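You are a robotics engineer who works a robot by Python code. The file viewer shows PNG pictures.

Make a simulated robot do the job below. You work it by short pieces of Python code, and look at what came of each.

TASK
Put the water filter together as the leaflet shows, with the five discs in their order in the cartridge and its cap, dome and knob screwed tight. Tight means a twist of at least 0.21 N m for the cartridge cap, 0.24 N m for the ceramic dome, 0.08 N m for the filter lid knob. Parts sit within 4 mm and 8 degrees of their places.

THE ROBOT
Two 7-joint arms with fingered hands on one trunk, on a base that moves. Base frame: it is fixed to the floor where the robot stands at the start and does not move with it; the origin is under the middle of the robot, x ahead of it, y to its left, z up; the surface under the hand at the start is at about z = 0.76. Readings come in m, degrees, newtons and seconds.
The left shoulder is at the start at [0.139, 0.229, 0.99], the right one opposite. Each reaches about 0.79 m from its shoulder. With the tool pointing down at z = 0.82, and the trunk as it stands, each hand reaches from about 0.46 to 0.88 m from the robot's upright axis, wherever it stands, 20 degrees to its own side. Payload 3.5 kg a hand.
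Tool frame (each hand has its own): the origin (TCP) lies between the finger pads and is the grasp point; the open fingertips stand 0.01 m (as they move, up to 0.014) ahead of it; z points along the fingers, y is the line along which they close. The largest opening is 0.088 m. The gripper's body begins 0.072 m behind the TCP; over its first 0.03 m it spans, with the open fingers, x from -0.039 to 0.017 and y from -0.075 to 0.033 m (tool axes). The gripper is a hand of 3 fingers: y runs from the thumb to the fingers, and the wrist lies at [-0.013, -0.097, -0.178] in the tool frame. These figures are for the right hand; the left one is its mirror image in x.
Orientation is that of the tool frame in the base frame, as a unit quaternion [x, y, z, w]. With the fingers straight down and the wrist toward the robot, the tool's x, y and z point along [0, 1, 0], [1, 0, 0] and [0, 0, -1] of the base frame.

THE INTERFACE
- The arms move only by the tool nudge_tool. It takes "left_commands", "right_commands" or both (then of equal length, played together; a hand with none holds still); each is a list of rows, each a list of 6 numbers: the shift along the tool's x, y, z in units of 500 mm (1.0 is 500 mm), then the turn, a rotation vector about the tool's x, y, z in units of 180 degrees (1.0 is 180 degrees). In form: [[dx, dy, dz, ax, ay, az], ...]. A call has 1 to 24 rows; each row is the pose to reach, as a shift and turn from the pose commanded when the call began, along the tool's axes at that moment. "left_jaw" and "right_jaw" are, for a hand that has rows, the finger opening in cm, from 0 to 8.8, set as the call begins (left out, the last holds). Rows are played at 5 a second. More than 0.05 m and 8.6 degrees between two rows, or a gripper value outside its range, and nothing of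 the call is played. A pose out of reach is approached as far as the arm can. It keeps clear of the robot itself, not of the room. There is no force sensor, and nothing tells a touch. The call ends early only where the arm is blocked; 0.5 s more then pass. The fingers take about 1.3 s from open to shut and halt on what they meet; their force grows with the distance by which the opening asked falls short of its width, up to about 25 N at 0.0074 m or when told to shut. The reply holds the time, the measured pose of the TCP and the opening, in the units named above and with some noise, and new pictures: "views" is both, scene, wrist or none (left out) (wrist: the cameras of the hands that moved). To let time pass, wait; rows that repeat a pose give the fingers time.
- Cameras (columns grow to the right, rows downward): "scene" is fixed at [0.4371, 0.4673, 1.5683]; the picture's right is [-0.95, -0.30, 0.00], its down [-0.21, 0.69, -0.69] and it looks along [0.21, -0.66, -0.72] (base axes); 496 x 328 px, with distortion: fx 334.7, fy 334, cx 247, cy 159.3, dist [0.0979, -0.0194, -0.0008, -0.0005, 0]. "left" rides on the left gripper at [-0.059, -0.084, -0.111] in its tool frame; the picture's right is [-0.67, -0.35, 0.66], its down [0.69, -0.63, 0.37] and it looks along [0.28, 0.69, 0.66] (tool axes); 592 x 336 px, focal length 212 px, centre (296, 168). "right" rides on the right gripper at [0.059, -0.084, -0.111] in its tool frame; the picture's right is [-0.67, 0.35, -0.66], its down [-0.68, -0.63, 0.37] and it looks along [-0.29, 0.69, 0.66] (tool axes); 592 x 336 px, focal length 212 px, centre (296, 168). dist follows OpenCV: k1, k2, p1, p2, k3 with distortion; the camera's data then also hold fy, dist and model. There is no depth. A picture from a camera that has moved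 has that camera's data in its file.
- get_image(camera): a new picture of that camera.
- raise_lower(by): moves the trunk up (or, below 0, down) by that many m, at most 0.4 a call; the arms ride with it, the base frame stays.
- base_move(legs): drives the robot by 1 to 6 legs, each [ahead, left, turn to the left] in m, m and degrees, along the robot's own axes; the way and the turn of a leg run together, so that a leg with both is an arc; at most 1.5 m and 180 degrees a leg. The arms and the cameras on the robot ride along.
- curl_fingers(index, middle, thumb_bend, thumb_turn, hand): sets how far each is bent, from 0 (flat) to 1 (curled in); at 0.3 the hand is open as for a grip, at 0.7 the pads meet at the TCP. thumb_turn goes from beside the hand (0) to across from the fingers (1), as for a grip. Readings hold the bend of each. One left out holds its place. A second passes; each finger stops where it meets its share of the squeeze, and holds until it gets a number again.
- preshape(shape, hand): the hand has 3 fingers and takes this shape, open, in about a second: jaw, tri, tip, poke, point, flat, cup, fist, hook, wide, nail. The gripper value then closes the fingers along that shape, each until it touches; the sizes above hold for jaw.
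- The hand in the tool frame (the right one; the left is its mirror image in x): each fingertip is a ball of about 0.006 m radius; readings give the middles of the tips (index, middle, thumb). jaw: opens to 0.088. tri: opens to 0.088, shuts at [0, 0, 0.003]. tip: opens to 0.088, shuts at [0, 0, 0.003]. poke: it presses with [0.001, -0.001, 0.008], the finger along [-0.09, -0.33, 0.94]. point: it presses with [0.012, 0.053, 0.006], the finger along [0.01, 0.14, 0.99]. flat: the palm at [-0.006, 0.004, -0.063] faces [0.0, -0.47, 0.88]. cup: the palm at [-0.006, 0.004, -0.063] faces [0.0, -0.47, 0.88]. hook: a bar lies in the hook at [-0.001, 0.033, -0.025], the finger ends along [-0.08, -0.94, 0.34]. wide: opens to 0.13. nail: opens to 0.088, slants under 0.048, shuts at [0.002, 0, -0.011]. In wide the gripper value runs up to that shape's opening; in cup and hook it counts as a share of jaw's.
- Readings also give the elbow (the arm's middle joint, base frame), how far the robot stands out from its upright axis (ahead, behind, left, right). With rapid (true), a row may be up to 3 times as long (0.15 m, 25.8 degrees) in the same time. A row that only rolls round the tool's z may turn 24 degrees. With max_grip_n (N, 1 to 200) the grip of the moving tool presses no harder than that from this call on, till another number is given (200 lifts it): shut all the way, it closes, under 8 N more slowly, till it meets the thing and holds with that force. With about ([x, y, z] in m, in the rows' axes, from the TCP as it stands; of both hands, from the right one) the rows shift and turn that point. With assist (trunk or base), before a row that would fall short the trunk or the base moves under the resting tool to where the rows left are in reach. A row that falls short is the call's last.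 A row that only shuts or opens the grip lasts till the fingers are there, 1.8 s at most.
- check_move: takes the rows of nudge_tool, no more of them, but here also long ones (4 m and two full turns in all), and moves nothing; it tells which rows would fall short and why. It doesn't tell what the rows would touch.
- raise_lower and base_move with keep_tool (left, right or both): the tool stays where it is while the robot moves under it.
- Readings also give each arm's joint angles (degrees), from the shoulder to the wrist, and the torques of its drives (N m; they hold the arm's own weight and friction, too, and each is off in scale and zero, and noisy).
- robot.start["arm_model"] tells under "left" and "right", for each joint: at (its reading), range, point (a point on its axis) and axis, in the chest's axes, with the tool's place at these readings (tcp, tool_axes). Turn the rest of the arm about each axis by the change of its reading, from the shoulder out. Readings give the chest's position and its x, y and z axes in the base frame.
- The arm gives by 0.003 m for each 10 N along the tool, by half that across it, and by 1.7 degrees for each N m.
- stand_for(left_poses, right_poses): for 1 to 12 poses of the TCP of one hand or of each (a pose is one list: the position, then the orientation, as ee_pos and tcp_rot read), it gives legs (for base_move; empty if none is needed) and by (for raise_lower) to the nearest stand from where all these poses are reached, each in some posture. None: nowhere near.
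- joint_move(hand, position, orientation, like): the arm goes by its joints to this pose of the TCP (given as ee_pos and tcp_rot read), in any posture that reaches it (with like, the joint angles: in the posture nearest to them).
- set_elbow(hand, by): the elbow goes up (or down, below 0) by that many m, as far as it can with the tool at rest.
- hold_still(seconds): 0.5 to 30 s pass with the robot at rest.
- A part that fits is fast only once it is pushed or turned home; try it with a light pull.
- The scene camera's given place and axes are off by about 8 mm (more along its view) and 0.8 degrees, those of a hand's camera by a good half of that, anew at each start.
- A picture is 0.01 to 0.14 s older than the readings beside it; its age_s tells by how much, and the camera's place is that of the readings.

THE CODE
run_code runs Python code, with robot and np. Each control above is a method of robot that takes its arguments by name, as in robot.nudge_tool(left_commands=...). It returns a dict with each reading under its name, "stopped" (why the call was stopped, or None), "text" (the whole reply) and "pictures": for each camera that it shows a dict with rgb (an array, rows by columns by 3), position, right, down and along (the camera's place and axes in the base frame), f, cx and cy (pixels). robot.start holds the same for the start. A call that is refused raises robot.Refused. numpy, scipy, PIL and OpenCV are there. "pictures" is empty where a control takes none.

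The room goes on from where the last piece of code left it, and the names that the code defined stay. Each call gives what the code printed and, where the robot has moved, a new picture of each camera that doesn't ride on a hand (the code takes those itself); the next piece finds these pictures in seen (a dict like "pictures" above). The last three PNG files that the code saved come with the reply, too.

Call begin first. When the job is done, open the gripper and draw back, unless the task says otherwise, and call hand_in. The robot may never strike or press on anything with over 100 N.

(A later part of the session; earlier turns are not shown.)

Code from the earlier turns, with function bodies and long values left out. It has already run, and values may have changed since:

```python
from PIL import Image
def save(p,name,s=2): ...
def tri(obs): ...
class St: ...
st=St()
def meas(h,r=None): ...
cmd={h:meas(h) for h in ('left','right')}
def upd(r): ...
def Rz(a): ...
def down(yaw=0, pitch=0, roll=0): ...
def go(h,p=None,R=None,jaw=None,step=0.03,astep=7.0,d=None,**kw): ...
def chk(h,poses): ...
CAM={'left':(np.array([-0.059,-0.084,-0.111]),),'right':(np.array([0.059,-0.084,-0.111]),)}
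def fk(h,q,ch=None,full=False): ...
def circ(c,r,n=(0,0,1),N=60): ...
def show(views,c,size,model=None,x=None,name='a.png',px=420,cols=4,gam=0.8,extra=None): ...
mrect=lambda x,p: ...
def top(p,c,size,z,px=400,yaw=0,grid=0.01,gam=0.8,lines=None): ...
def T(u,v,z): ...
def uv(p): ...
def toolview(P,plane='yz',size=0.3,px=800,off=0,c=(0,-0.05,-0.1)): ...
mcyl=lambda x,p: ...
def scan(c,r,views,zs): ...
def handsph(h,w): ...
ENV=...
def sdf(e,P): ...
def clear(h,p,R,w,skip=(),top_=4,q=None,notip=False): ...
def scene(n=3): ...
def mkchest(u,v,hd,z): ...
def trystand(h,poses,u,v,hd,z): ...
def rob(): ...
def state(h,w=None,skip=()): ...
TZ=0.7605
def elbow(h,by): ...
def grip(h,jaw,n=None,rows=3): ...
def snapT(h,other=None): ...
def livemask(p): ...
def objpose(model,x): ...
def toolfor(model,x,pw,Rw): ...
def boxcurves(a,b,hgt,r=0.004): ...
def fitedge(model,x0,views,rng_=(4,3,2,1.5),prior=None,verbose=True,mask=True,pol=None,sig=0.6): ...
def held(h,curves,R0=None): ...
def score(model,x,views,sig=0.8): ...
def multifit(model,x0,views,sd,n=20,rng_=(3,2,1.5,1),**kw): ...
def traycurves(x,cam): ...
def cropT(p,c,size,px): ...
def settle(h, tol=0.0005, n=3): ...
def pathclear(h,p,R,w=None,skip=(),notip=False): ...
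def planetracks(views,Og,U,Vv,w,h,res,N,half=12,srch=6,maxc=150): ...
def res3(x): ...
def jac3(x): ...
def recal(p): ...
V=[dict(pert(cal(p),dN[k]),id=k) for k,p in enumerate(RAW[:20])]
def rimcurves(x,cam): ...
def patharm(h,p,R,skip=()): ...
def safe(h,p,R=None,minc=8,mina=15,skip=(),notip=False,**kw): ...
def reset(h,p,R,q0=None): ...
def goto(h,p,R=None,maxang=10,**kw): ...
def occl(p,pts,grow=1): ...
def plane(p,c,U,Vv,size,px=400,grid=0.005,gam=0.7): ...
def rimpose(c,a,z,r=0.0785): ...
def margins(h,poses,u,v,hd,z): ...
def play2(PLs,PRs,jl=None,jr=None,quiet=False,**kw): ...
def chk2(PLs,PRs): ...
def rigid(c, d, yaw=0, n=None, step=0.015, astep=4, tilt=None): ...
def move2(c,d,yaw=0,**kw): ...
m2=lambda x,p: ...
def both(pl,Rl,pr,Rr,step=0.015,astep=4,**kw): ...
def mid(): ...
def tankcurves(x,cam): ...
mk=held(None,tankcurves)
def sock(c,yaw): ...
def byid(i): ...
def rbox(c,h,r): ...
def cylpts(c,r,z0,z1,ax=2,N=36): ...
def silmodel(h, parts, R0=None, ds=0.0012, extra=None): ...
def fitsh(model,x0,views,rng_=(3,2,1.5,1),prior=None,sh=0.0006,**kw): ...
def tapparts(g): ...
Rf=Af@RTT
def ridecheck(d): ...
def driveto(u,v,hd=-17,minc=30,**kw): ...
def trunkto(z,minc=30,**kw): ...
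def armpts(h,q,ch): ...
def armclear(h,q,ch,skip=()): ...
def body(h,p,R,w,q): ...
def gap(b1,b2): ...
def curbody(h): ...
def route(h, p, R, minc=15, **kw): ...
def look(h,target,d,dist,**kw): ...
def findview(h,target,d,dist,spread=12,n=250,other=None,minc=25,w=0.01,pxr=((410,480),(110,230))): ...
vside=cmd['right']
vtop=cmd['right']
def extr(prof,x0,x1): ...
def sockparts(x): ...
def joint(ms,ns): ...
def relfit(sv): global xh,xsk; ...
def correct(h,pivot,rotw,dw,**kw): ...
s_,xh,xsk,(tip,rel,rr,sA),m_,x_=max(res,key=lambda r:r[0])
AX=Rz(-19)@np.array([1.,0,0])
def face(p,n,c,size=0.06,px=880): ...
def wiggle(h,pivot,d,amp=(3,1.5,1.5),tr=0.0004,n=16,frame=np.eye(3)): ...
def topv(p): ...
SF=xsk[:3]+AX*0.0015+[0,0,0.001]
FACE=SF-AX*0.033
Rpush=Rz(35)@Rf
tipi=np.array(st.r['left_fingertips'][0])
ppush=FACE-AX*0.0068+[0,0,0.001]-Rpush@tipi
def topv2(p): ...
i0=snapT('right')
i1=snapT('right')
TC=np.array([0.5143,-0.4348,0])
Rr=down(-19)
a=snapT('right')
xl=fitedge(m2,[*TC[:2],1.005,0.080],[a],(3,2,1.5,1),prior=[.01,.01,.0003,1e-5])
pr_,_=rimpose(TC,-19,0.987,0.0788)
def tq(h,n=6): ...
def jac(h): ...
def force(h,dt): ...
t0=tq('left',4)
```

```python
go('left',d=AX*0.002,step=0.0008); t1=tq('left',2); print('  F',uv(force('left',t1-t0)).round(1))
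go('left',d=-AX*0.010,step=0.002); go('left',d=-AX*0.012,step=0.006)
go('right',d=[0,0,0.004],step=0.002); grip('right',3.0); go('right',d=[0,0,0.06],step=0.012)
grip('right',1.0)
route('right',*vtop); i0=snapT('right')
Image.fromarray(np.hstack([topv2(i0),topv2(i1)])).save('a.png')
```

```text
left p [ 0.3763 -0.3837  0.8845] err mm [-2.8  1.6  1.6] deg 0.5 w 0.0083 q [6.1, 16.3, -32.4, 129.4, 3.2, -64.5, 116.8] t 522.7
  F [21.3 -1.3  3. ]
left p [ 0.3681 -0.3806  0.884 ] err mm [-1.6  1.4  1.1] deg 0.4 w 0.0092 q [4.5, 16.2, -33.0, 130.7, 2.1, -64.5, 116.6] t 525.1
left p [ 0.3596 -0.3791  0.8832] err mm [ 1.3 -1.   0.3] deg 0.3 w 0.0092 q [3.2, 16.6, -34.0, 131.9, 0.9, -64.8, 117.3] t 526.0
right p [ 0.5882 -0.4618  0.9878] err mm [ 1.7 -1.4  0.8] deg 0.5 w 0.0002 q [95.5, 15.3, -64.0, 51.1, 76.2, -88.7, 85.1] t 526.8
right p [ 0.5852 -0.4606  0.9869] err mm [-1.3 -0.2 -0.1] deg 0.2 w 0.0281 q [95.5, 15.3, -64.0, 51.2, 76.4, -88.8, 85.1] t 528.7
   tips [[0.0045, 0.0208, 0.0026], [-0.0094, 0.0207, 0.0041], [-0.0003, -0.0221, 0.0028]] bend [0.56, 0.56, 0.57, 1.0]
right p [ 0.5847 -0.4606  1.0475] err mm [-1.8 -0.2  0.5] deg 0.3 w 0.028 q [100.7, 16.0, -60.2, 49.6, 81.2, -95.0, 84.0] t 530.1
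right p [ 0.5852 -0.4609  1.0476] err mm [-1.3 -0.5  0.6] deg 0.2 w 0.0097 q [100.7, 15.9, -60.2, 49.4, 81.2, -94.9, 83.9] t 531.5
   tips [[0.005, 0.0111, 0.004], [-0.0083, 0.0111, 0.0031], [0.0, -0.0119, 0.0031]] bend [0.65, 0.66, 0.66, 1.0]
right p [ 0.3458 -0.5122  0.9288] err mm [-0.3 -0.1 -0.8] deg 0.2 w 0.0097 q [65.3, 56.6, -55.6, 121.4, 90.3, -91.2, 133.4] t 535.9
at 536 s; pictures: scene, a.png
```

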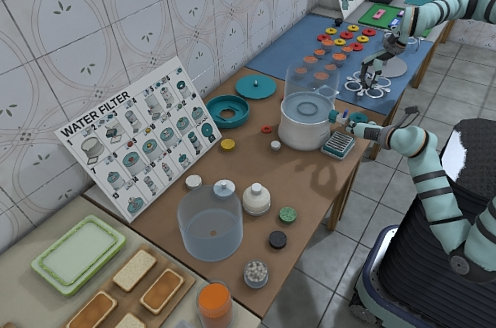

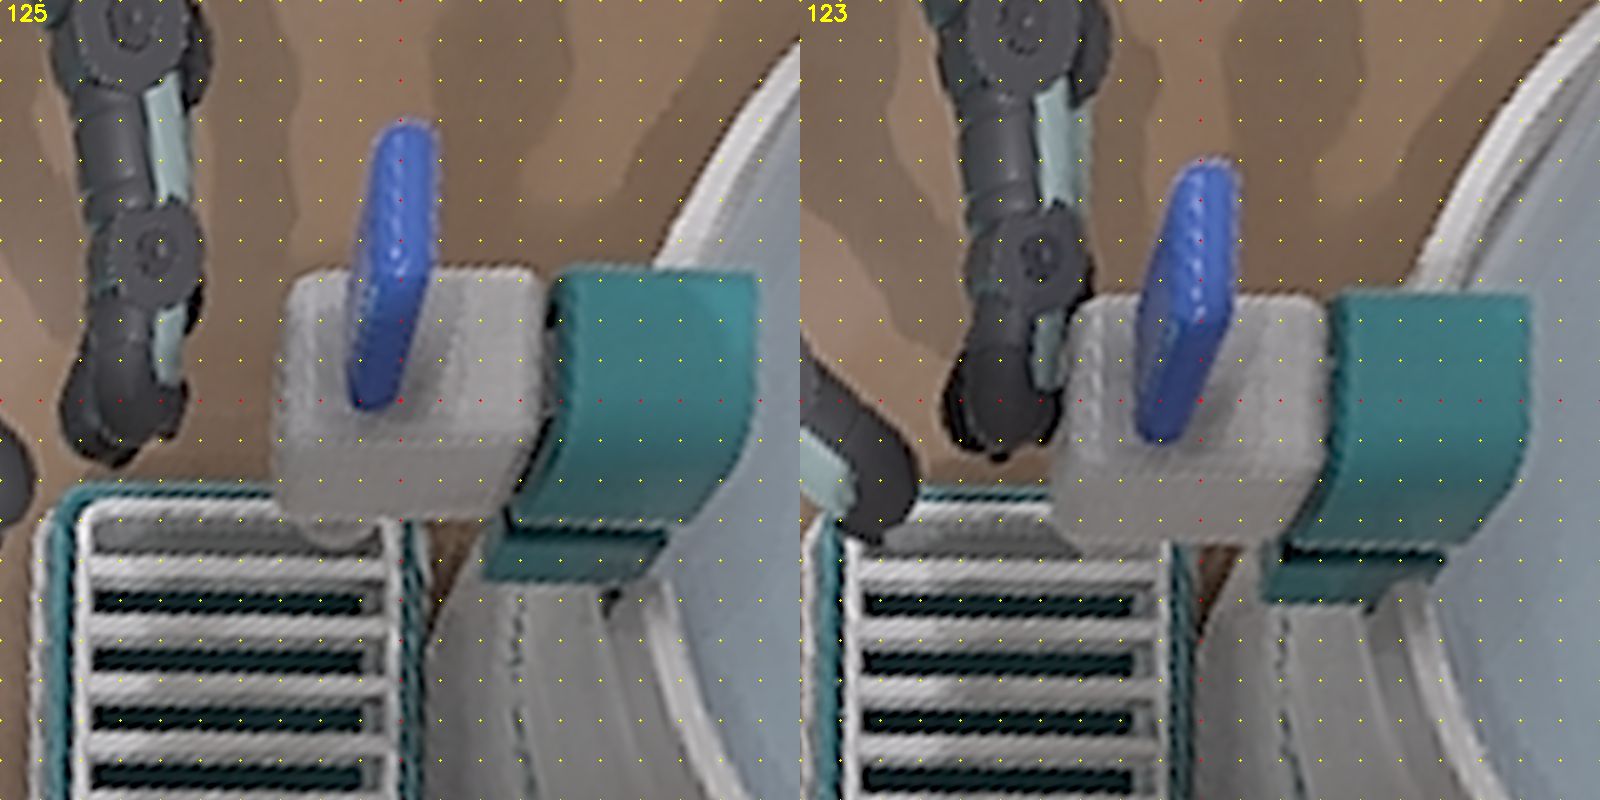

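```python
route('right',*vside); s1=snapT('right')
go('left',d=T(0,0.05,0.03))
route('left',T(0.5,-0.05,1.02),down(-70))
TCm=np.array([0.516,-0.434,0.93])
a=look('left',TCm,T(0.4,-0.7,-1),0.33); b=look('right',TCm,T(0.4,0.7,-1),0.33)
xk=fitsh(mk,[0.516,-0.434,0.862,0,0,0,0.143],[a,b],(4,3,2,1.5,1),prior=[.01]*6+[.001]); print(np.degrees(xk[3:6]*10),xk[2]+xk[6])
show([a,b],TCm,0.26,fitsh.m,fitsh.x,px=900)
Image.fromarray(plane(s1,xsk[:3]+Rz(-19)@np.array([0,-0.008,0]),AX,np.array([0,0,-1.]),0.09,900,grid=0.005)).save('b.png')
```

```text
right p [ 0.3496 -0.4869  0.8229] err mm [0.2 0.1 1.5] deg 0.2 w 0.0097 q [27.0, 40.5, -36.7, 94.1, 115.2, -46.5, 50.9] t 538.5
left p [ 0.3738 -0.3313  0.9139] err mm [ 0.9 -1.   1. ] deg 0.3 w 0.0079 q [3.1, 24.0, -25.9, 139.2, 13.7, -68.6, 116.4] t 539.8
left p [ 0.4627 -0.1926  1.0201] err mm [-0.8  1.4  0.1] deg 0.4 w 0.0079 q [51.9, 82.9, -30.2, 114.7, 120.2, -74.8, 11.2] t 543.3
view [ 0.6295 -0.1331  1.1006] [ 71.  61. -34.  90. 111. -72.  22.] clear 99 gap 370
left p [ 0.563  -0.3105  1.1012] err mm [-0.1  0.8  0.6] deg 0.3 w 0.0079 q [71.3, 62.0, -35.1, 91.1, 111.2, -71.3, 22.5] t 545.1
view [ 0.5062 -0.4241  1.0391] [ 77.  69. -53. 112. 122. -87. 137.] clear 106 gap 299
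right p [ 0.3598 -0.5527  1.0408] err mm [-0.3  0.8  1.7] deg 0.1 w 0.0097 q [78.7, 70.0, -54.6, 113.1, 121.6, -85.9, 137.7] t 547.7
fit [ 0.5169 -0.4342  0.8625 -0.0004 -0.0004  0.0009  0.1381] shifts [[-0.2, -0.9, -0.7], [0.2, 0.9, 0.7]] score 0.0268
[-0.2056 -0.2025  0.5152] 1.0005786942235502
at 548 s; pictures: scene, a.png, b.png
```

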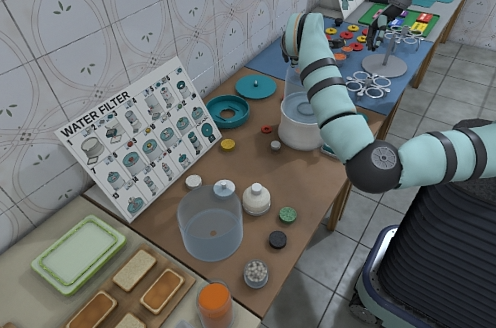

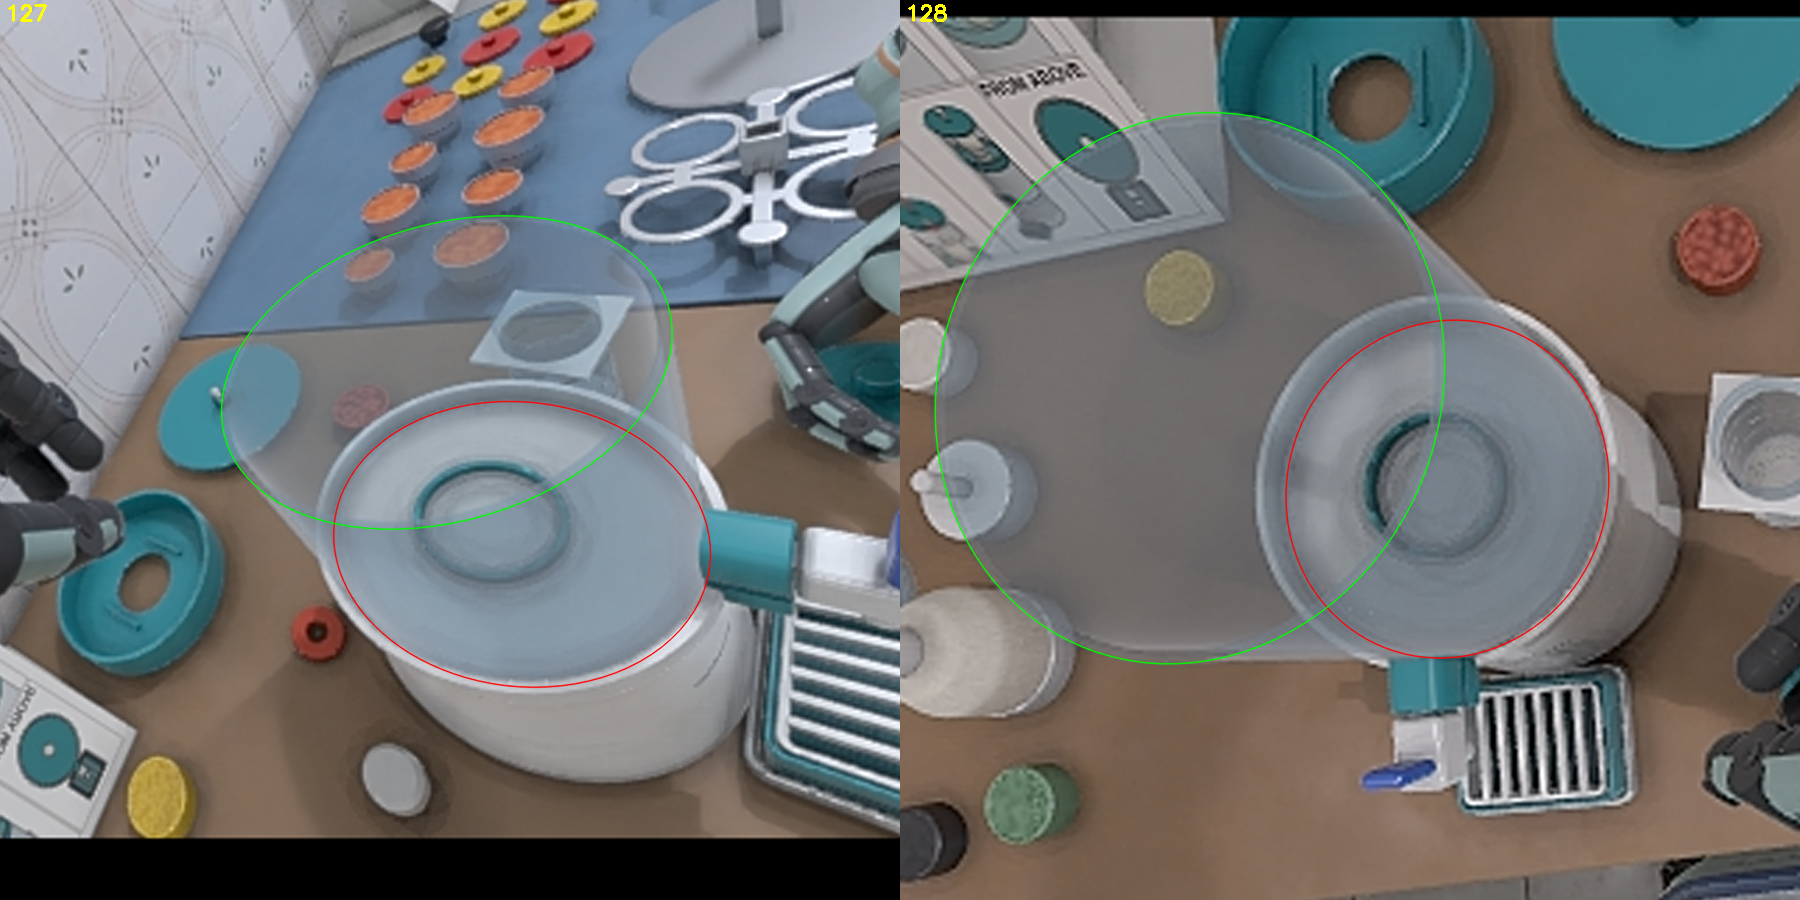

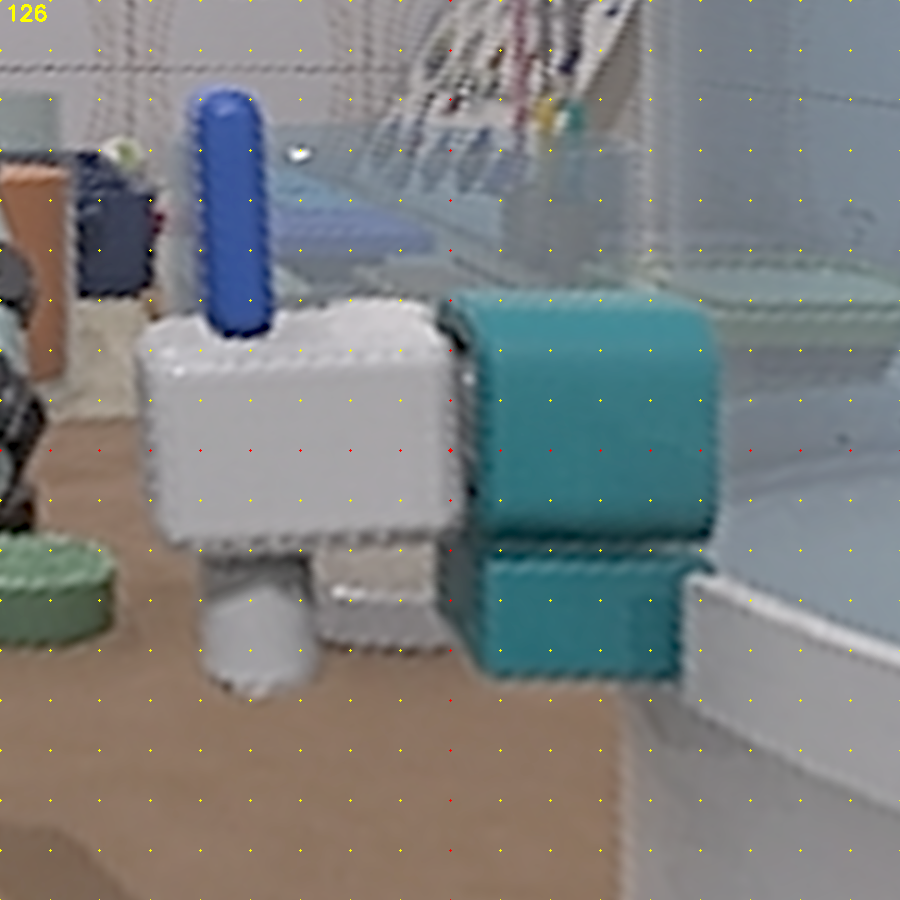

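```python
def mst(x,p):
    return [circ([x[0],x[1],x[2]],0.0870,N=100),circ([x[3],x[4],x[2]+0.1322],0.0800,N=100),circ([x[3],x[4],x[2]+0.1322],0.0772,N=100),circ([x[5],x[6],x[2]-0.0035],0.0345)]
x=fitsh(mst,[0.5155,-0.4335,0.8725,0.517,-0.434,0.517,-0.434],[a,b],(3,2,1.5,1),prior=[.005,.005,.002]+[.005]*4)
print('top-stand',uv([*(x[3:5]-x[:2]),0])*1000,'ring-stand',uv([*(x[5:7]-x[:2]),0])*1000)
show([a,b],TCm,0.24,fitsh.m,fitsh.x,px=900)
```

```text
fit [ 0.5187 -0.435   0.8706  0.5163 -0.4354  0.5164 -0.4339] shifts [[0.6, -1.1, -2.1], [-0.5, 1.1, 1.9]] score 0.0278
top-stand [-2.1527 -0.998   0.    ] ring-stand [-2.476   0.4352  0.    ]
at 548 s; pictures: a.png
```

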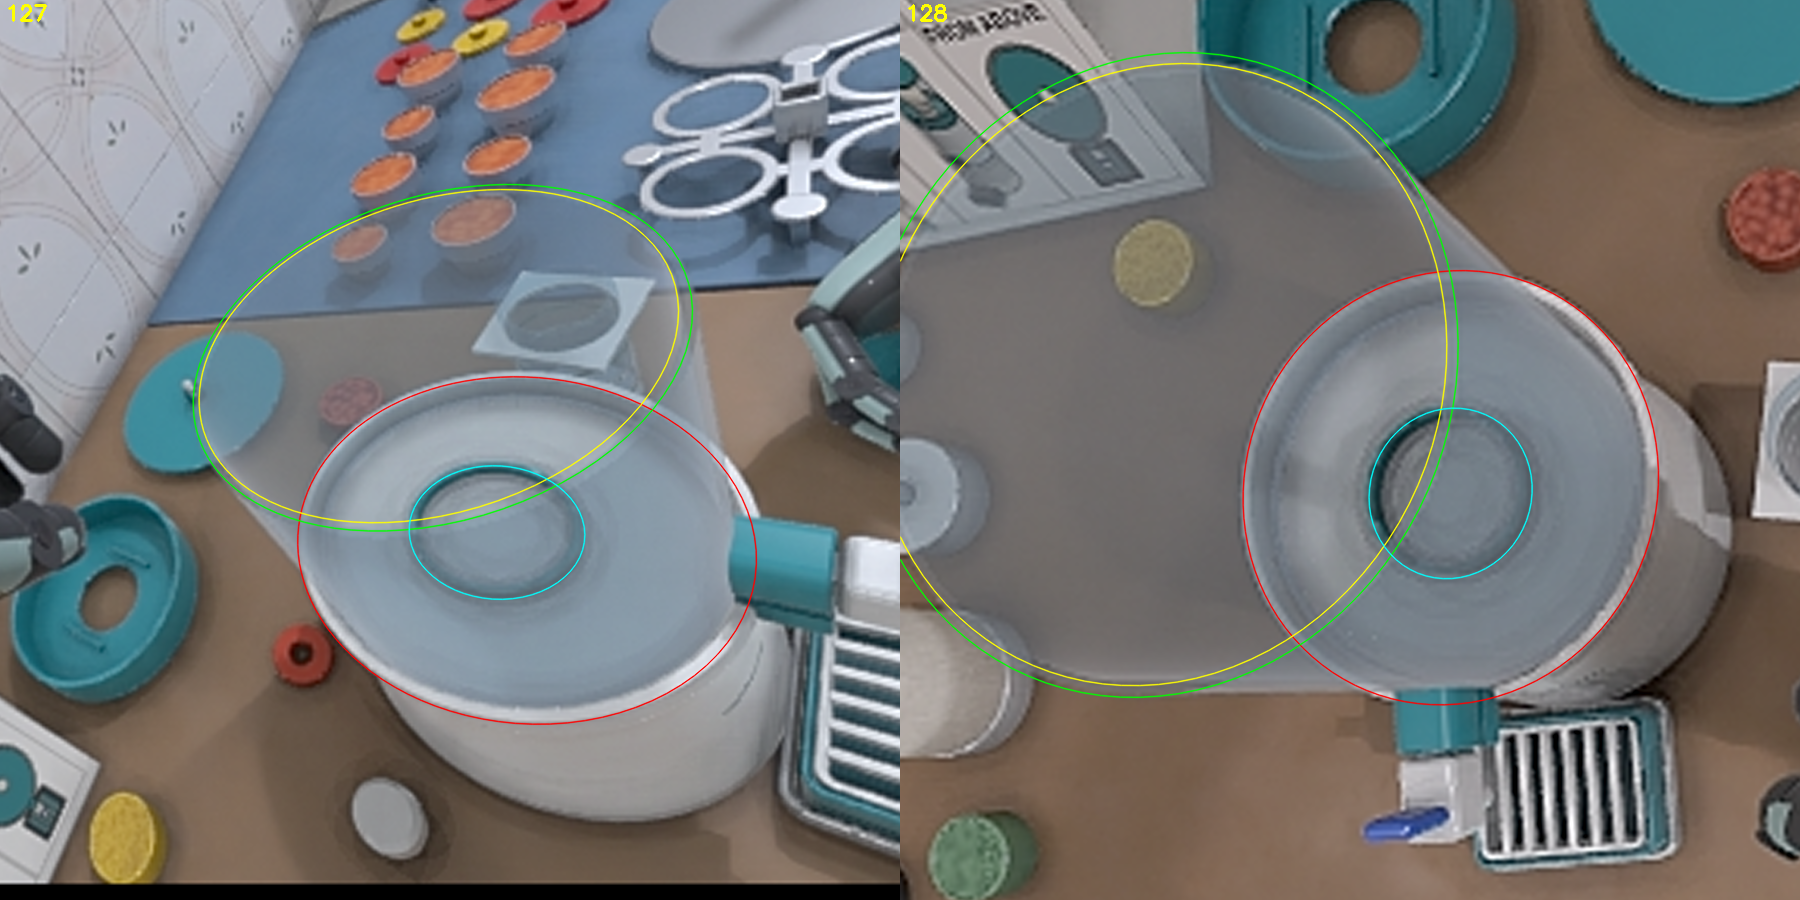

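```python
ENV['stand']=('cyl',[0.5165,-0.434],0.089,TZ,0.873); ENV['lower']=('tube',[0.5168,-0.4343],0.0785,0.861,1.005)
ENV['tap']=('cyl',np.array([0.5168,-0.4343])+(Rz(160)@[0.115,0,0])[:2],0.022,0.86,0.922); ENV['tray']=('cyl',[0.394,-0.392],0.055,TZ,0.79)
route('right',T(0.5,-0.45,1.15),down(30))
HP=T(0.55,-0.05,1.12); route('left',HP,down(-107),jaw=6)
hv=[]
for Rl_,dv in [(down(-107),T(0.5,1,-0.1)),(down(-17),T(0.1,1,-0.1)),(down(-60),T(0.3,1,0.3))]:
    route('left',HP,Rl_)
    p=look('right',HP+Rl_@np.array([-0.02,-0.06,-0.11]),dv,0.27)
    if p is not None: hv.append(p)
def sphl(p,h):
    t,R=p['T'][h]; tp=p['tips'][h]; N,A=handsph(h,tp[0,1]-tp[2,1]-0.012)
    return [circ(t+R@a_[:3],a_[3],t+R@a_[:3]-p['position'],24) for a_ in A]
Image.fromarray(np.hstack([show([p],p['T']['left'][0]+p['T']['left'][1]@np.array([-0.02,-0.05,-0.1]),0.2,name=None,px=650,extra=sphl(p,'left')) for p in hv])).save('a.png')
```

```text
right p [ 0.3458 -0.5777  1.1509] err mm [-0.8 -1.2  0.9] deg 0.2 w 0.0097 q [81.1, 64.8, -31.9, 111.7, 124.8, -103.3, 50.8] t 551.6
left p [ 0.5122 -0.2099  1.1222] err mm [ 0.9 -1.3  2.2] deg 0.5 w 0.0594 q [78.7, 66.3, -35.9, 79.0, 157.2, -118.7, -11.5] t 554.2
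left p [ 0.5114 -0.2077  1.1204] err mm [0.1 0.9 0.4] deg 0.5 w 0.0594 q [78.5, 66.5, -35.8, 79.3, 157.1, -118.5, -11.4] t 554.6
view [ 0.5472 -0.1727  1.2254] [ 80.  22. -34. 107.  45. -71.  81.] clear 209 gap 86
right p [ 0.4716 -0.3239  1.2276] err mm [-1.2  1.3  2.2] deg 0.2 w 0.0097 q [79.2, 20.8, -33.9, 108.1, 44.9, -71.7, 81.1] t 557.3
left p [ 0.5106 -0.2072  1.1199] err mm [-0.7  1.4 -0.1] deg 0.6 w 0.0594 q [86.1, 80.6, -50.8, 113.3, 107.5, -99.5, 85.0] t 560.8
view [ 0.5659 -0.2236  1.2654] [ 81.  41. -43.  95. 105. -15.  11.] clear 220 gap 125
right p [ 0.476  -0.3783  1.2662] err mm [0.3 1.  0.8] deg 0.2 w 0.0097 q [79.0, 38.5, -37.7, 96.0, 95.7, -20.0, 19.3] t 562.9
left p [ 0.5114 -0.2073  1.1203] err mm [0.1 1.3 0.3] deg 0.4 w 0.0594 q [75.0, 79.1, -37.8, 101.5, 126.2, -89.2, 26.0] t 565.2
view [ 0.5329 -0.1744  1.1705] [ 56.  16. -31. 106.  44. -25.  44.] clear 123 gap 82
right p [ 0.4581 -0.3224  1.1719] err mm [-0.5  0.2  1.4] deg 0.1 w 0.0097 q [55.9, 15.1, -30.0, 106.2, 44.0, -25.8, 43.9] t 566.5
at 567 s; pictures: scene, a.png
```

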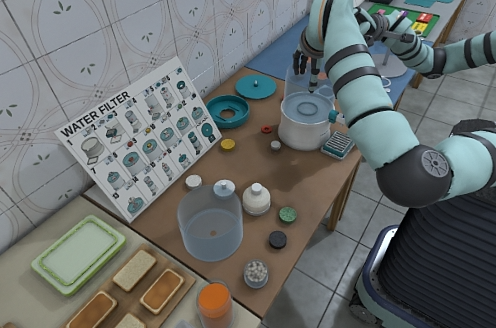

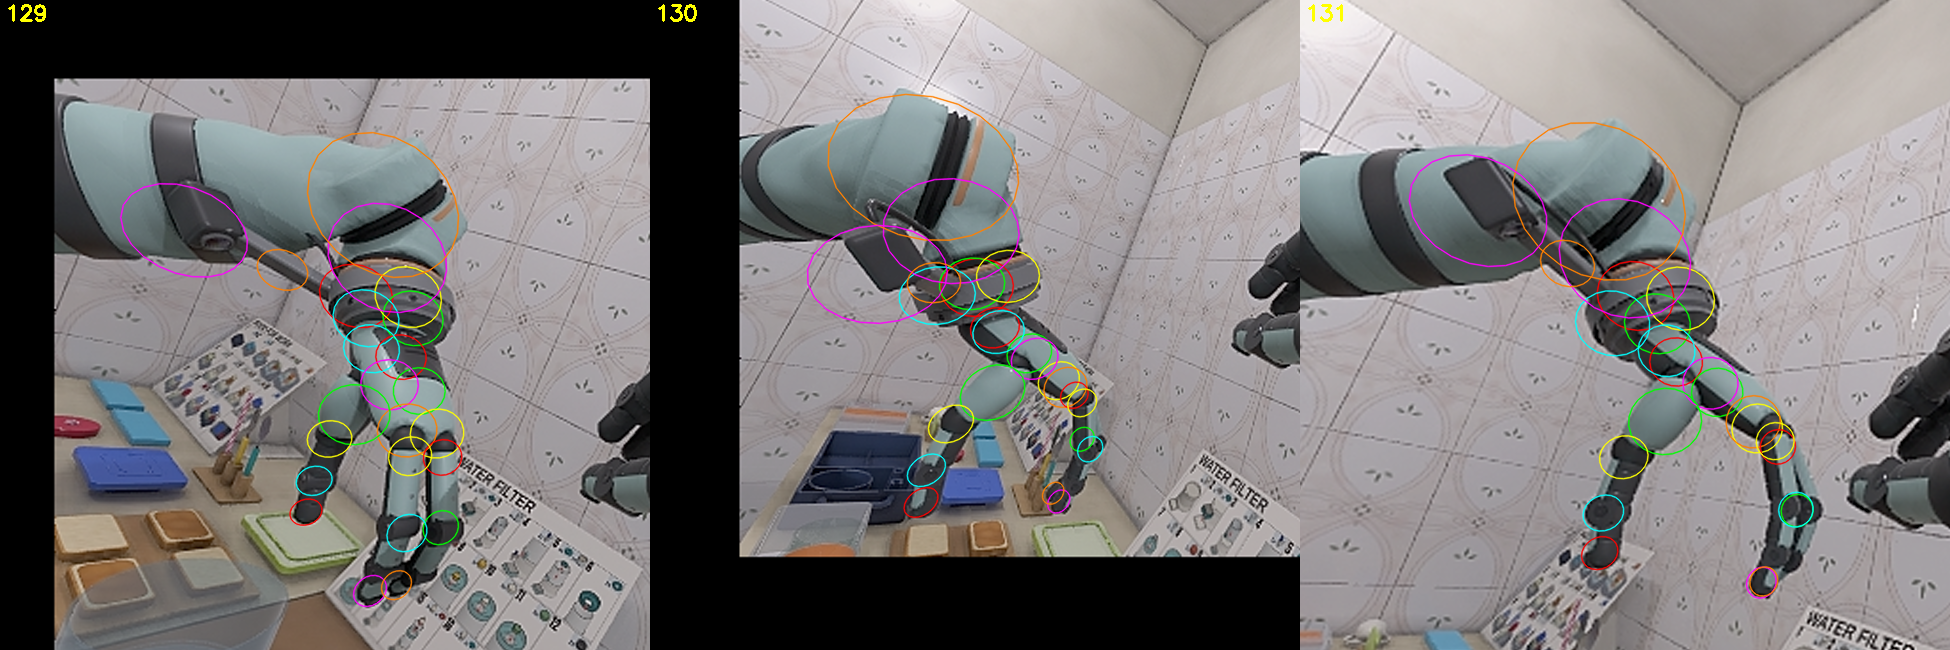

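```python
WR=np.array([0.013,-0.097,-0.178]); AJ=np.array([0,0.602,0.799]); EJ=np.stack([[1,0,0],np.cross(AJ,[1,0,0]),AJ],1)
cC,cM=CAM['left']; cC=np.array([-0.059,-0.084,-0.111])
def mcam(x): return [cC+(rbox(x[6:9],x[9:12],0.002))@cM.T]
def mfl(x): return [WR+cylpts([0,0,0],x[6],x[7],x[8])@EJ.T]
mc_=silmodel('left',mcam,np.eye(3)); mf_=silmodel('left',mfl,np.eye(3))
hv2=[dict(p,mask=np.full((336,592),255,np.uint8)) for p in hv]
xc=multifit(mc_,[0]*6+[0,0,-0.011,0.011,0.009,0.011],hv2,np.array([0]*6+[.002]*6),10,(6,4,3,2,1),prior=[1e-6]*6+[.01]*6)
xf=fitedge(mf_,[0]*6+[0.03,0.06,0.086],hv2,(4,3,2,1),prior=[1e-6]*6+[.003]*3)
Image.fromarray(np.hstack([show([p],p['T']['left'][0]+p['T']['left'][1]@np.array([-0.025,-0.065,-0.12]),0.11,mc_,xc,name=None,px=650,extra=mf_(xf,p)) for p in hv2])).save('a.png')
```

```text
0.0254 [-0.     -0.     -0.      0.     -0.      0.     -0.0003 -0.0015 -0.015   0.0049  0.0133  0.0126]
0.025 [-0.      0.     -0.      0.      0.     -0.     -0.0032 -0.0029 -0.0119  0.0097  0.0038  0.0154]
0.0219 [ 0.     -0.     -0.      0.      0.     -0.     -0.0037  0.0057 -0.0157  0.0104  0.0113  0.0094]
0.0213 [-0.     -0.     -0.      0.     -0.      0.      0.0012 -0.0008 -0.0172  0.0131  0.007   0.0136]
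fit [ 0.      0.     -0.      0.     -0.      0.      0.031   0.0598  0.0842] [(141, 0.48), (147, 0.34), (142, 0.27)]
at 567 s; pictures: a.png
```

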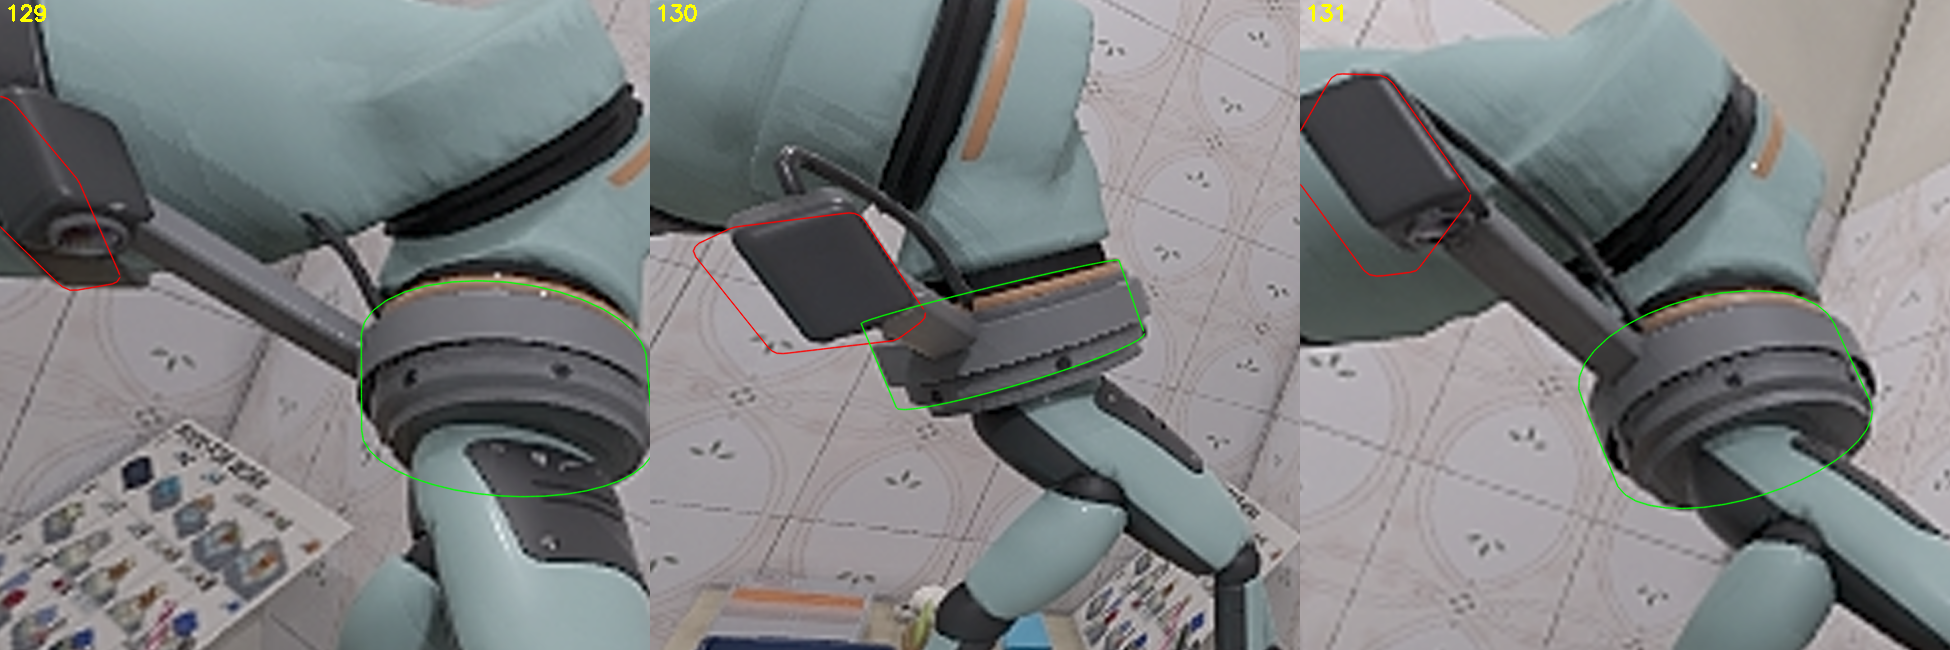

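```python
fs_=[cropT(p,p['T']['left'][0]+p['T']['left'][1]@np.array([-0.025,-0.065,-0.12]),0.11,650) for p in hv2]
def intool(p,h='left'):
    t,R=p['T'][h]; q=dict(p); q['position']=R.T@(p['position']-t)
    for k in ('right','down','along'): q[k]=R.T@p[k]
    return q
def tt(obs): 
    X,e=tri([(intool(o[0]),o[1],o[2]) for o in obs]); print(X,np.round(e*1000,1))
tt([fs_[0](88,235),fs_[2](1432,228)]); tt([fs_[1](815,340),fs_[2](1388,222)]); tt([fs_[1](905,295),fs_[2](1465,190)]); tt([fs_[1](733,230),fs_[2](1305,100)]); tt([fs_[1](845,215),fs_[2](1380,80)])
tt([fs_[0](362,352),fs_[1](955,338),fs_[2](1635,360)])
route('right',T(0.55,-0.45,1.12),down(30))
SL=np.array([0.3423,-0.554,0.77]); lv=[look('right',SL,T(0.5,0.3,-1),0.2),look('right',SL,T(0.3,1,-0.5),0.21)]
lv=[p for p in lv if p]
show(lv,SL,0.09,px=700,gam=0.6)
```

```text
[-0.0574 -0.0865 -0.1182] [0.6 0.6]
[-0.0647 -0.0888 -0.1125] [1.2 1.2]
[-0.0623 -0.0802 -0.124 ] [0.1 0.1]
[-0.071  -0.1053 -0.1288] [1.5 1.5]
[-0.0725 -0.0936 -0.136 ] [0.3 0.3]
[-0.0152 -0.0665 -0.1163] [1.1 1.3 0.9]
right p [ 0.3935 -0.5916  1.1194] err mm [-0.9 -0.5 -0.6] deg 0.3 w 0.0097 q [85.6, 66.1, -46.5, 103.2, 119.5, -88.8, 37.0] t 570.2
view [ 0.5274 -0.5087  0.8583] [ 52.  63. -57. 120.  55. -75.  52.] clear 54 gap 427
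right p [ 0.354  -0.6414  0.8582] err mm [-1.6 -0.7 -0.1] deg 0.2 w 0.0097 q [51.2, 63.5, -56.1, 121.0, 55.1, -75.9, 52.3] t 572.5
no view
at 573 s; pictures: scene, a.png
```

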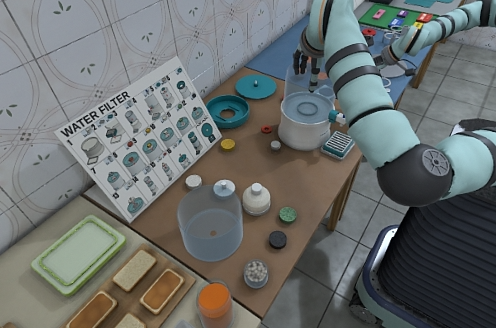

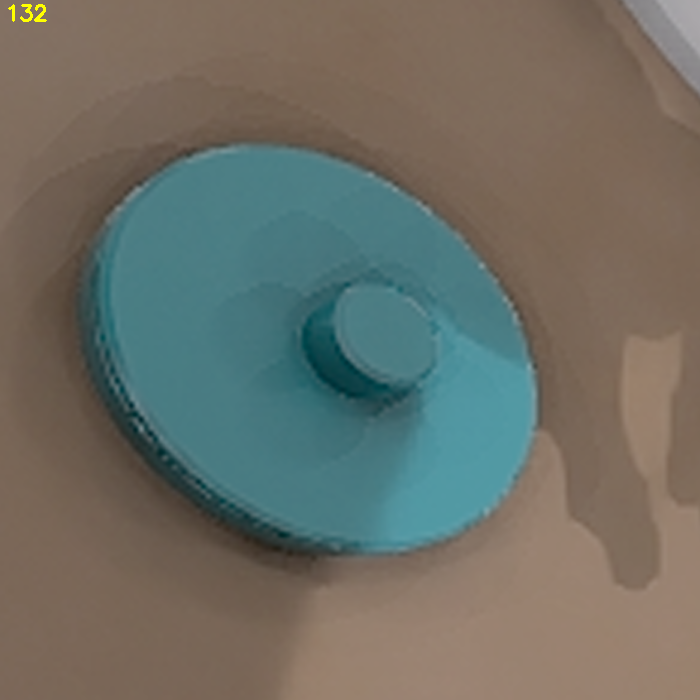

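```python
def handsph(h,w,off=0):
    w=w*1000/2; o=off*1000; S=[]
    for t,r in ((66,31),(74,31),(82,28)):
        for a_ in np.radians(np.arange(0,360,22.5)):
            c_=np.array([-13,-97,-178])+t*AJ+(r-5)*(np.cos(a_)*EJ[:,0]+np.sin(a_)*EJ[:,1]); S.append(('flange',*c_,5.5))
    S+=[('wrist',-13,-73,-146,28),('wrist',-13,-97,-178,40)]
    for x in (-18,0): S+=[('palm',x,-37,-97,11),('palm',x,-10,-85,11),('palm',x+1,15,-70,11)]
    wf=w+o; wt=w-o
    for x in (-13,6): S+=[('knuckle',x,28,-62,9),('finger',x,min(wf*0.55+28,wf+30),-32,8),('finger',x*0.9,wf*0.85+17,-11,7)]
    S+=[('tip',5,wf+6,2,6.5),('tip',-9,wf+6,3,6.5),('tip',0,-wt-6,1,7),('thumb',3,-22-wt*0.1,-62,15),('thumb',2,-(wt*0.45+25),-42,9),('thumb',0,-(wt*0.8+16),-16,7.5)]
    for s_ in (0,0.5,1): S.append(('cam',61+7*s_,-85-14*s_,-118-13*s_,11))
    for s_ in (0,0.25,0.5,0.75): S.append(('cam',17+44*s_,-67-18*s_,-116-3*s_,6))
    A=np.array([s[1:] for s in S],float)/1000
    if h=='left': A[:,0]*=-1
    return [s[0] for s in S],A
def intank(hh,w,pit,ro,off=0,depth=0.141,ri=0.077):
    N,A=handsph('right',w,off); R=down(0,pit,ro); P=(A[:,:3]-[0,off,0])@R.T+[0,0,hh]
    rr=np.linalg.norm(P[:,:2],axis=1); dz=P[:,2]-depth
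    d_=np.where(dz<0,ri-rr,np.hypot(dz,np.maximum(0,np.abs(rr-ri-0.0015)-0.0015)))-A[:,3]; i=d_.argmin(); return round(d_[i]*1000),N[i]
for hh,w in ((0.018,0.065),(0.034,0.07),(0.042,0.025)):
    for off in (0,-0.012):
        print(hh,off,[(pit,max((intank(hh,w,pit,ro,off),ro) for ro in range(-20,21,2))) for pit in (0,-5,-10,-15,-20)])
```

```text
0.018 0 [(0, ((-14, 'flange'), 8)), (-5, ((-2, 'flange'), 4)), (-10, ((3, 'cam'), 6)), (-15, ((9, 'flange'), 8)), (-20, ((13, 'finger'), 8))]
0.018 -0.012 [(0, ((-7, 'wrist'), 8)), (-5, ((-1, 'cam'), 10)), (-10, ((6, 'cam'), 8)), (-15, ((9, 'finger'), 10)), (-20, ((7, 'knuckle'), 6))]
0.034 0 [(0, ((-2, 'flange'), -4)), (-5, ((7, 'flange'), -2)), (-10, ((14, 'flange'), 2)), (-15, ((14, 'finger'), 0)), (-20, ((13, 'finger'), -8))]
0.034 -0.012 [(0, ((4, 'flange'), 0)), (-5, ((10, 'cam'), 4)), (-10, ((10, 'finger'), 6)), (-15, ((9, 'finger'), -2)), (-20, ((8, 'cam'), -10))]
0.042 0 [(0, ((1, 'flange'), -4)), (-5, ((12, 'flange'), -6)), (-10, ((21, 'cam'), -2)), (-15, ((23, 'knuckle'), 0)), (-20, ((19, 'knuckle'), 0))]
0.042 -0.012 [(0, ((10, 'flange'), -2)), (-5, ((16, 'cam'), 2)), (-10, ((17, 'knuckle'), -2)), (-15, ((12, 'knuckle'), 0)), (-20, ((8, 'knuckle'), 0))]
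at 573 s; pictures: none, as the robot has not moved
```

```python
def arcs(cam,c,r,z,front=True,N=40,lim=75):
    # the part of a horizontal circle that faces the camera (or the far part)
    a0=np.arctan2(cam[1]-c[1],cam[0]-c[0])+(0 if front else np.pi); t=a0+np.radians(np.linspace(-lim,lim,N))
    return np.c_[c[0]+r*np.cos(t),c[1]+r*np.sin(t),z+0*t]
def mslid(x,p):
    cam=p['position']; return [circ([x[0],x[1],x[2]],x[3]),circ([x[0],x[1],x[4]],x[5],N=24),arcs(cam,x,x[5],x[2],N=12,lim=55),arcs(cam,x,x[3],x[6],lim=50)]
l2=look('right',SL,T(0.2,0.9,-1),0.2); lv=[p for p in (lv[0],l2) if p]+[byid(66),V[15]]
xsl=fitsh(mslid,[0.3423,-0.554,0.770,0.032,0.778,0.0072,0.761],lv,(3,2,1.5,1),prior=[.005]*7)
show(lv,SL,0.08,fitsh.m,fitsh.x,px=600,gam=0.6,cols=2)
```

```text
view [ 0.5166 -0.423   0.8719] [ 56.  61. -60.  98. 137. -48. -78.] clear 50 gap 374
right p [ 0.3704 -0.5544  0.8733] err mm [0.  1.2 1.4] deg 0.1 w 0.0097 q [52.5, 60.3, -54.3, 99.5, 133.0, -51.1, -74.1] t 575.6
fit [ 0.342  -0.5537  0.7711  0.0322  0.7812  0.0075  0.7629] shifts [[-0.7, -1.0, 1.3], [0.7, 0.1, 0.4], [0.1, 0.7, -0.7], [-0.1, 0.3, -0.9]] score 0.0383
at 576 s; pictures: scene, a.png
```

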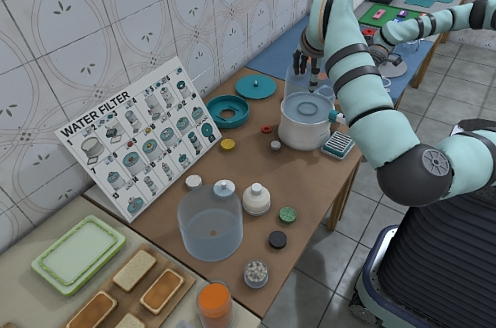

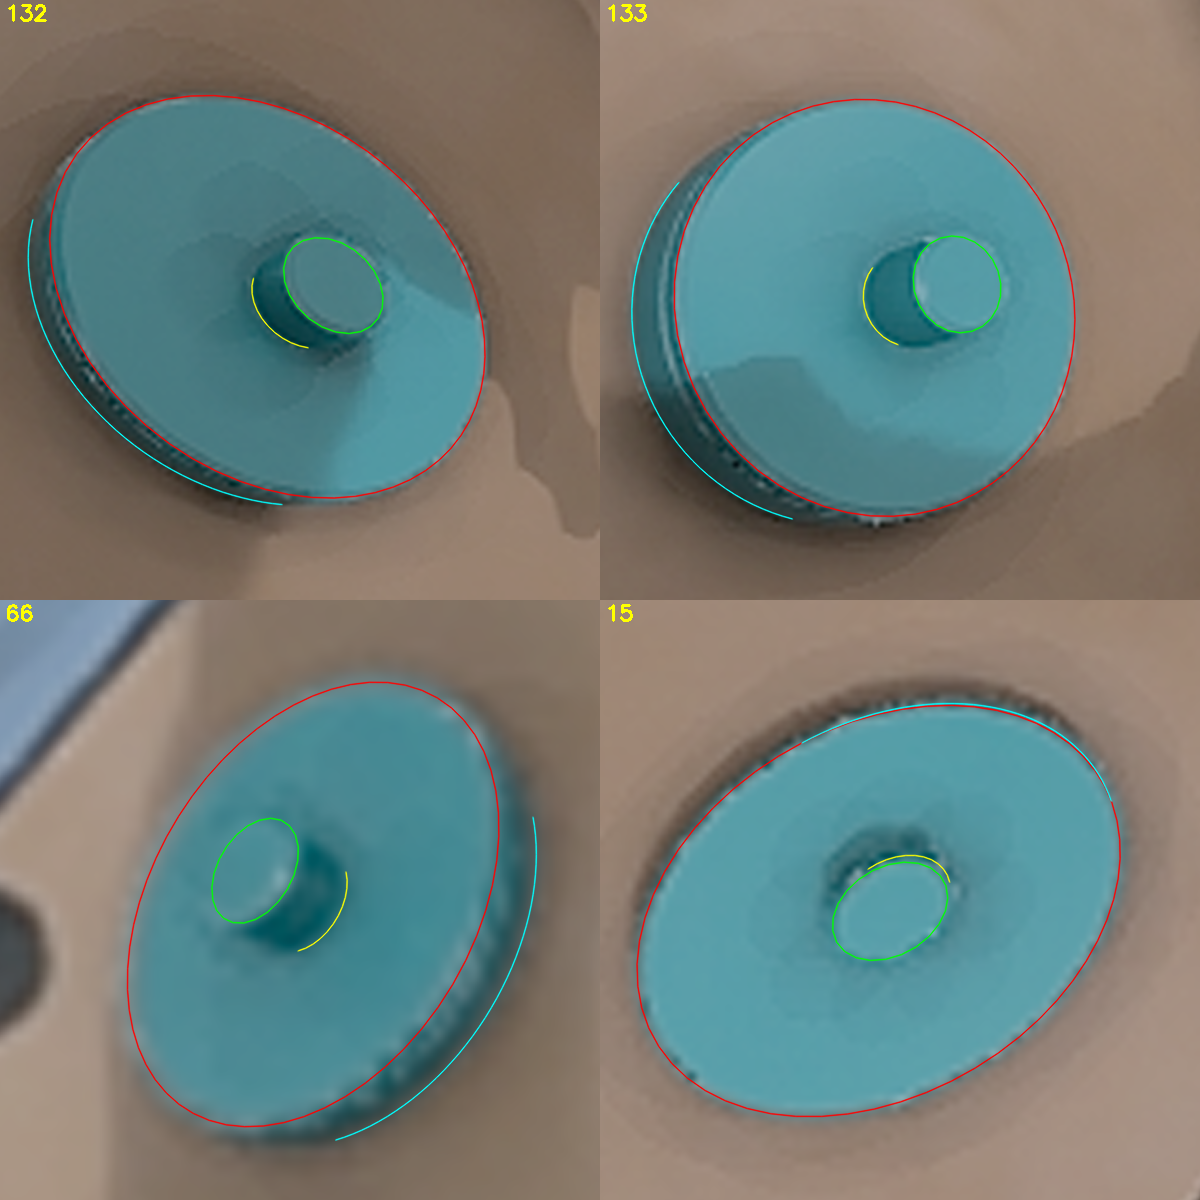

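```python
TZ=0.7618
def pathok(h,p,R,minc=5,**kw):
    c_=pathclear(h,p,R,notip=True)
    if c_[0]<minc: raise Exception('too close %s'%(c_,))
Rk=down(10,-5,-3); KN=np.array([0.342,-0.5537,0.7783]); pk=KN-Rk@np.array([-0.0012,0,0.003])
route('right',pk+[0,0,0.04],Rk,jaw=3.0); state('right')
go('right',pk+[0,0,0.015],step=0.01)
a=snapT('right')
x=fitedge(mslid,xsl,[a],(3,2,1.5,1),prior=[.005,.005]+[1e-5]*5); dxy=np.r_[x[:2]-xsl[:2],0]; e=meas('right')[0]-cmd['right'][0]; print(dxy,e)
go('right',pk+dxy-e*[1,1,0.5],step=0.003)
a=snapT('right')
grip('right',1.8,n=200);grip('right',0)
b=snapT('right')
go('right',d=[0,0,0.03],step=0.006); c_=snapT('right')
Image.fromarray(np.hstack([show([p],p['T']['right'][0],0.09,None,None,None,px=600,gam=0.6) for p in (a,b,c_)])).save('a.png')
```

```text
right p [ 0.3414 -0.552   0.8209] err mm [-0.6  0.3 -0.3] deg 0.1 w 0.0282 q [57.5, 54.4, -66.0, 118.2, 60.8, -78.1, 74.6] t 578.9
clear [(38, 'cart', 'finger'), (48, 'table', 'tip'), (76, 'stand', 'finger'), (86, 'lower', 'finger')] arm (88, 'pole') elbow [ 0.3063 -0.7341  1.0446] chest z 1.1481
right p [ 0.3417 -0.5514  0.7961] err mm [-0.3  0.9 -0.1] deg 0.2 w 0.0282 q [56.1, 53.0, -68.3, 115.6, 56.5, -74.8, 74.0] t 579.9
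fit [ 0.3413 -0.5534  0.7711  0.0322  0.7812  0.0075  0.7629] [(111, 0.13)]
[-0.0007  0.0004  0.    ] [-0.0002  0.0008 -0.0006]
right p [ 0.3407 -0.5522  0.782 ] err mm [-0.9  0.6  0.5] deg 0.2 w 0.0282 q [54.6, 52.1, -68.7, 113.9, 54.1, -73.1, 73.1] t 581.6
right p [ 0.3404 -0.5522  0.7815] err mm [-1.2  0.6 -0. ] deg 0.3 w 0.0188 q [54.6, 52.1, -68.8, 113.9, 54.1, -73.2, 73.1] t 583.4
   tips [[0.0053, 0.0148, 0.0026], [-0.0095, 0.0147, 0.0031], [0.0004, -0.015, 0.0013]] bend [0.62, 0.62, 0.61, 1.0]
right p [ 0.3404 -0.5522  0.7816] err mm [-1.2  0.6  0.1] deg 0.3 w 0.0099 q [54.6, 52.1, -68.8, 113.9, 54.2, -73.2, 73.1] t 584.7
   tips [[0.0048, 0.008, 0.0025], [-0.0108, 0.0104, 0.0034], [0.0001, -0.0099, 0.0023]] bend [0.69, 0.67, 0.65, 1.0]
right p [ 0.3408 -0.5521  0.8115] err mm [-0.8  0.7 -0. ] deg 0.3 w 0.0089 q [57.1, 54.2, -67.3, 117.4, 58.9, -76.5, 74.5] t 586.6
at 587 s; pictures: scene, a.png
```

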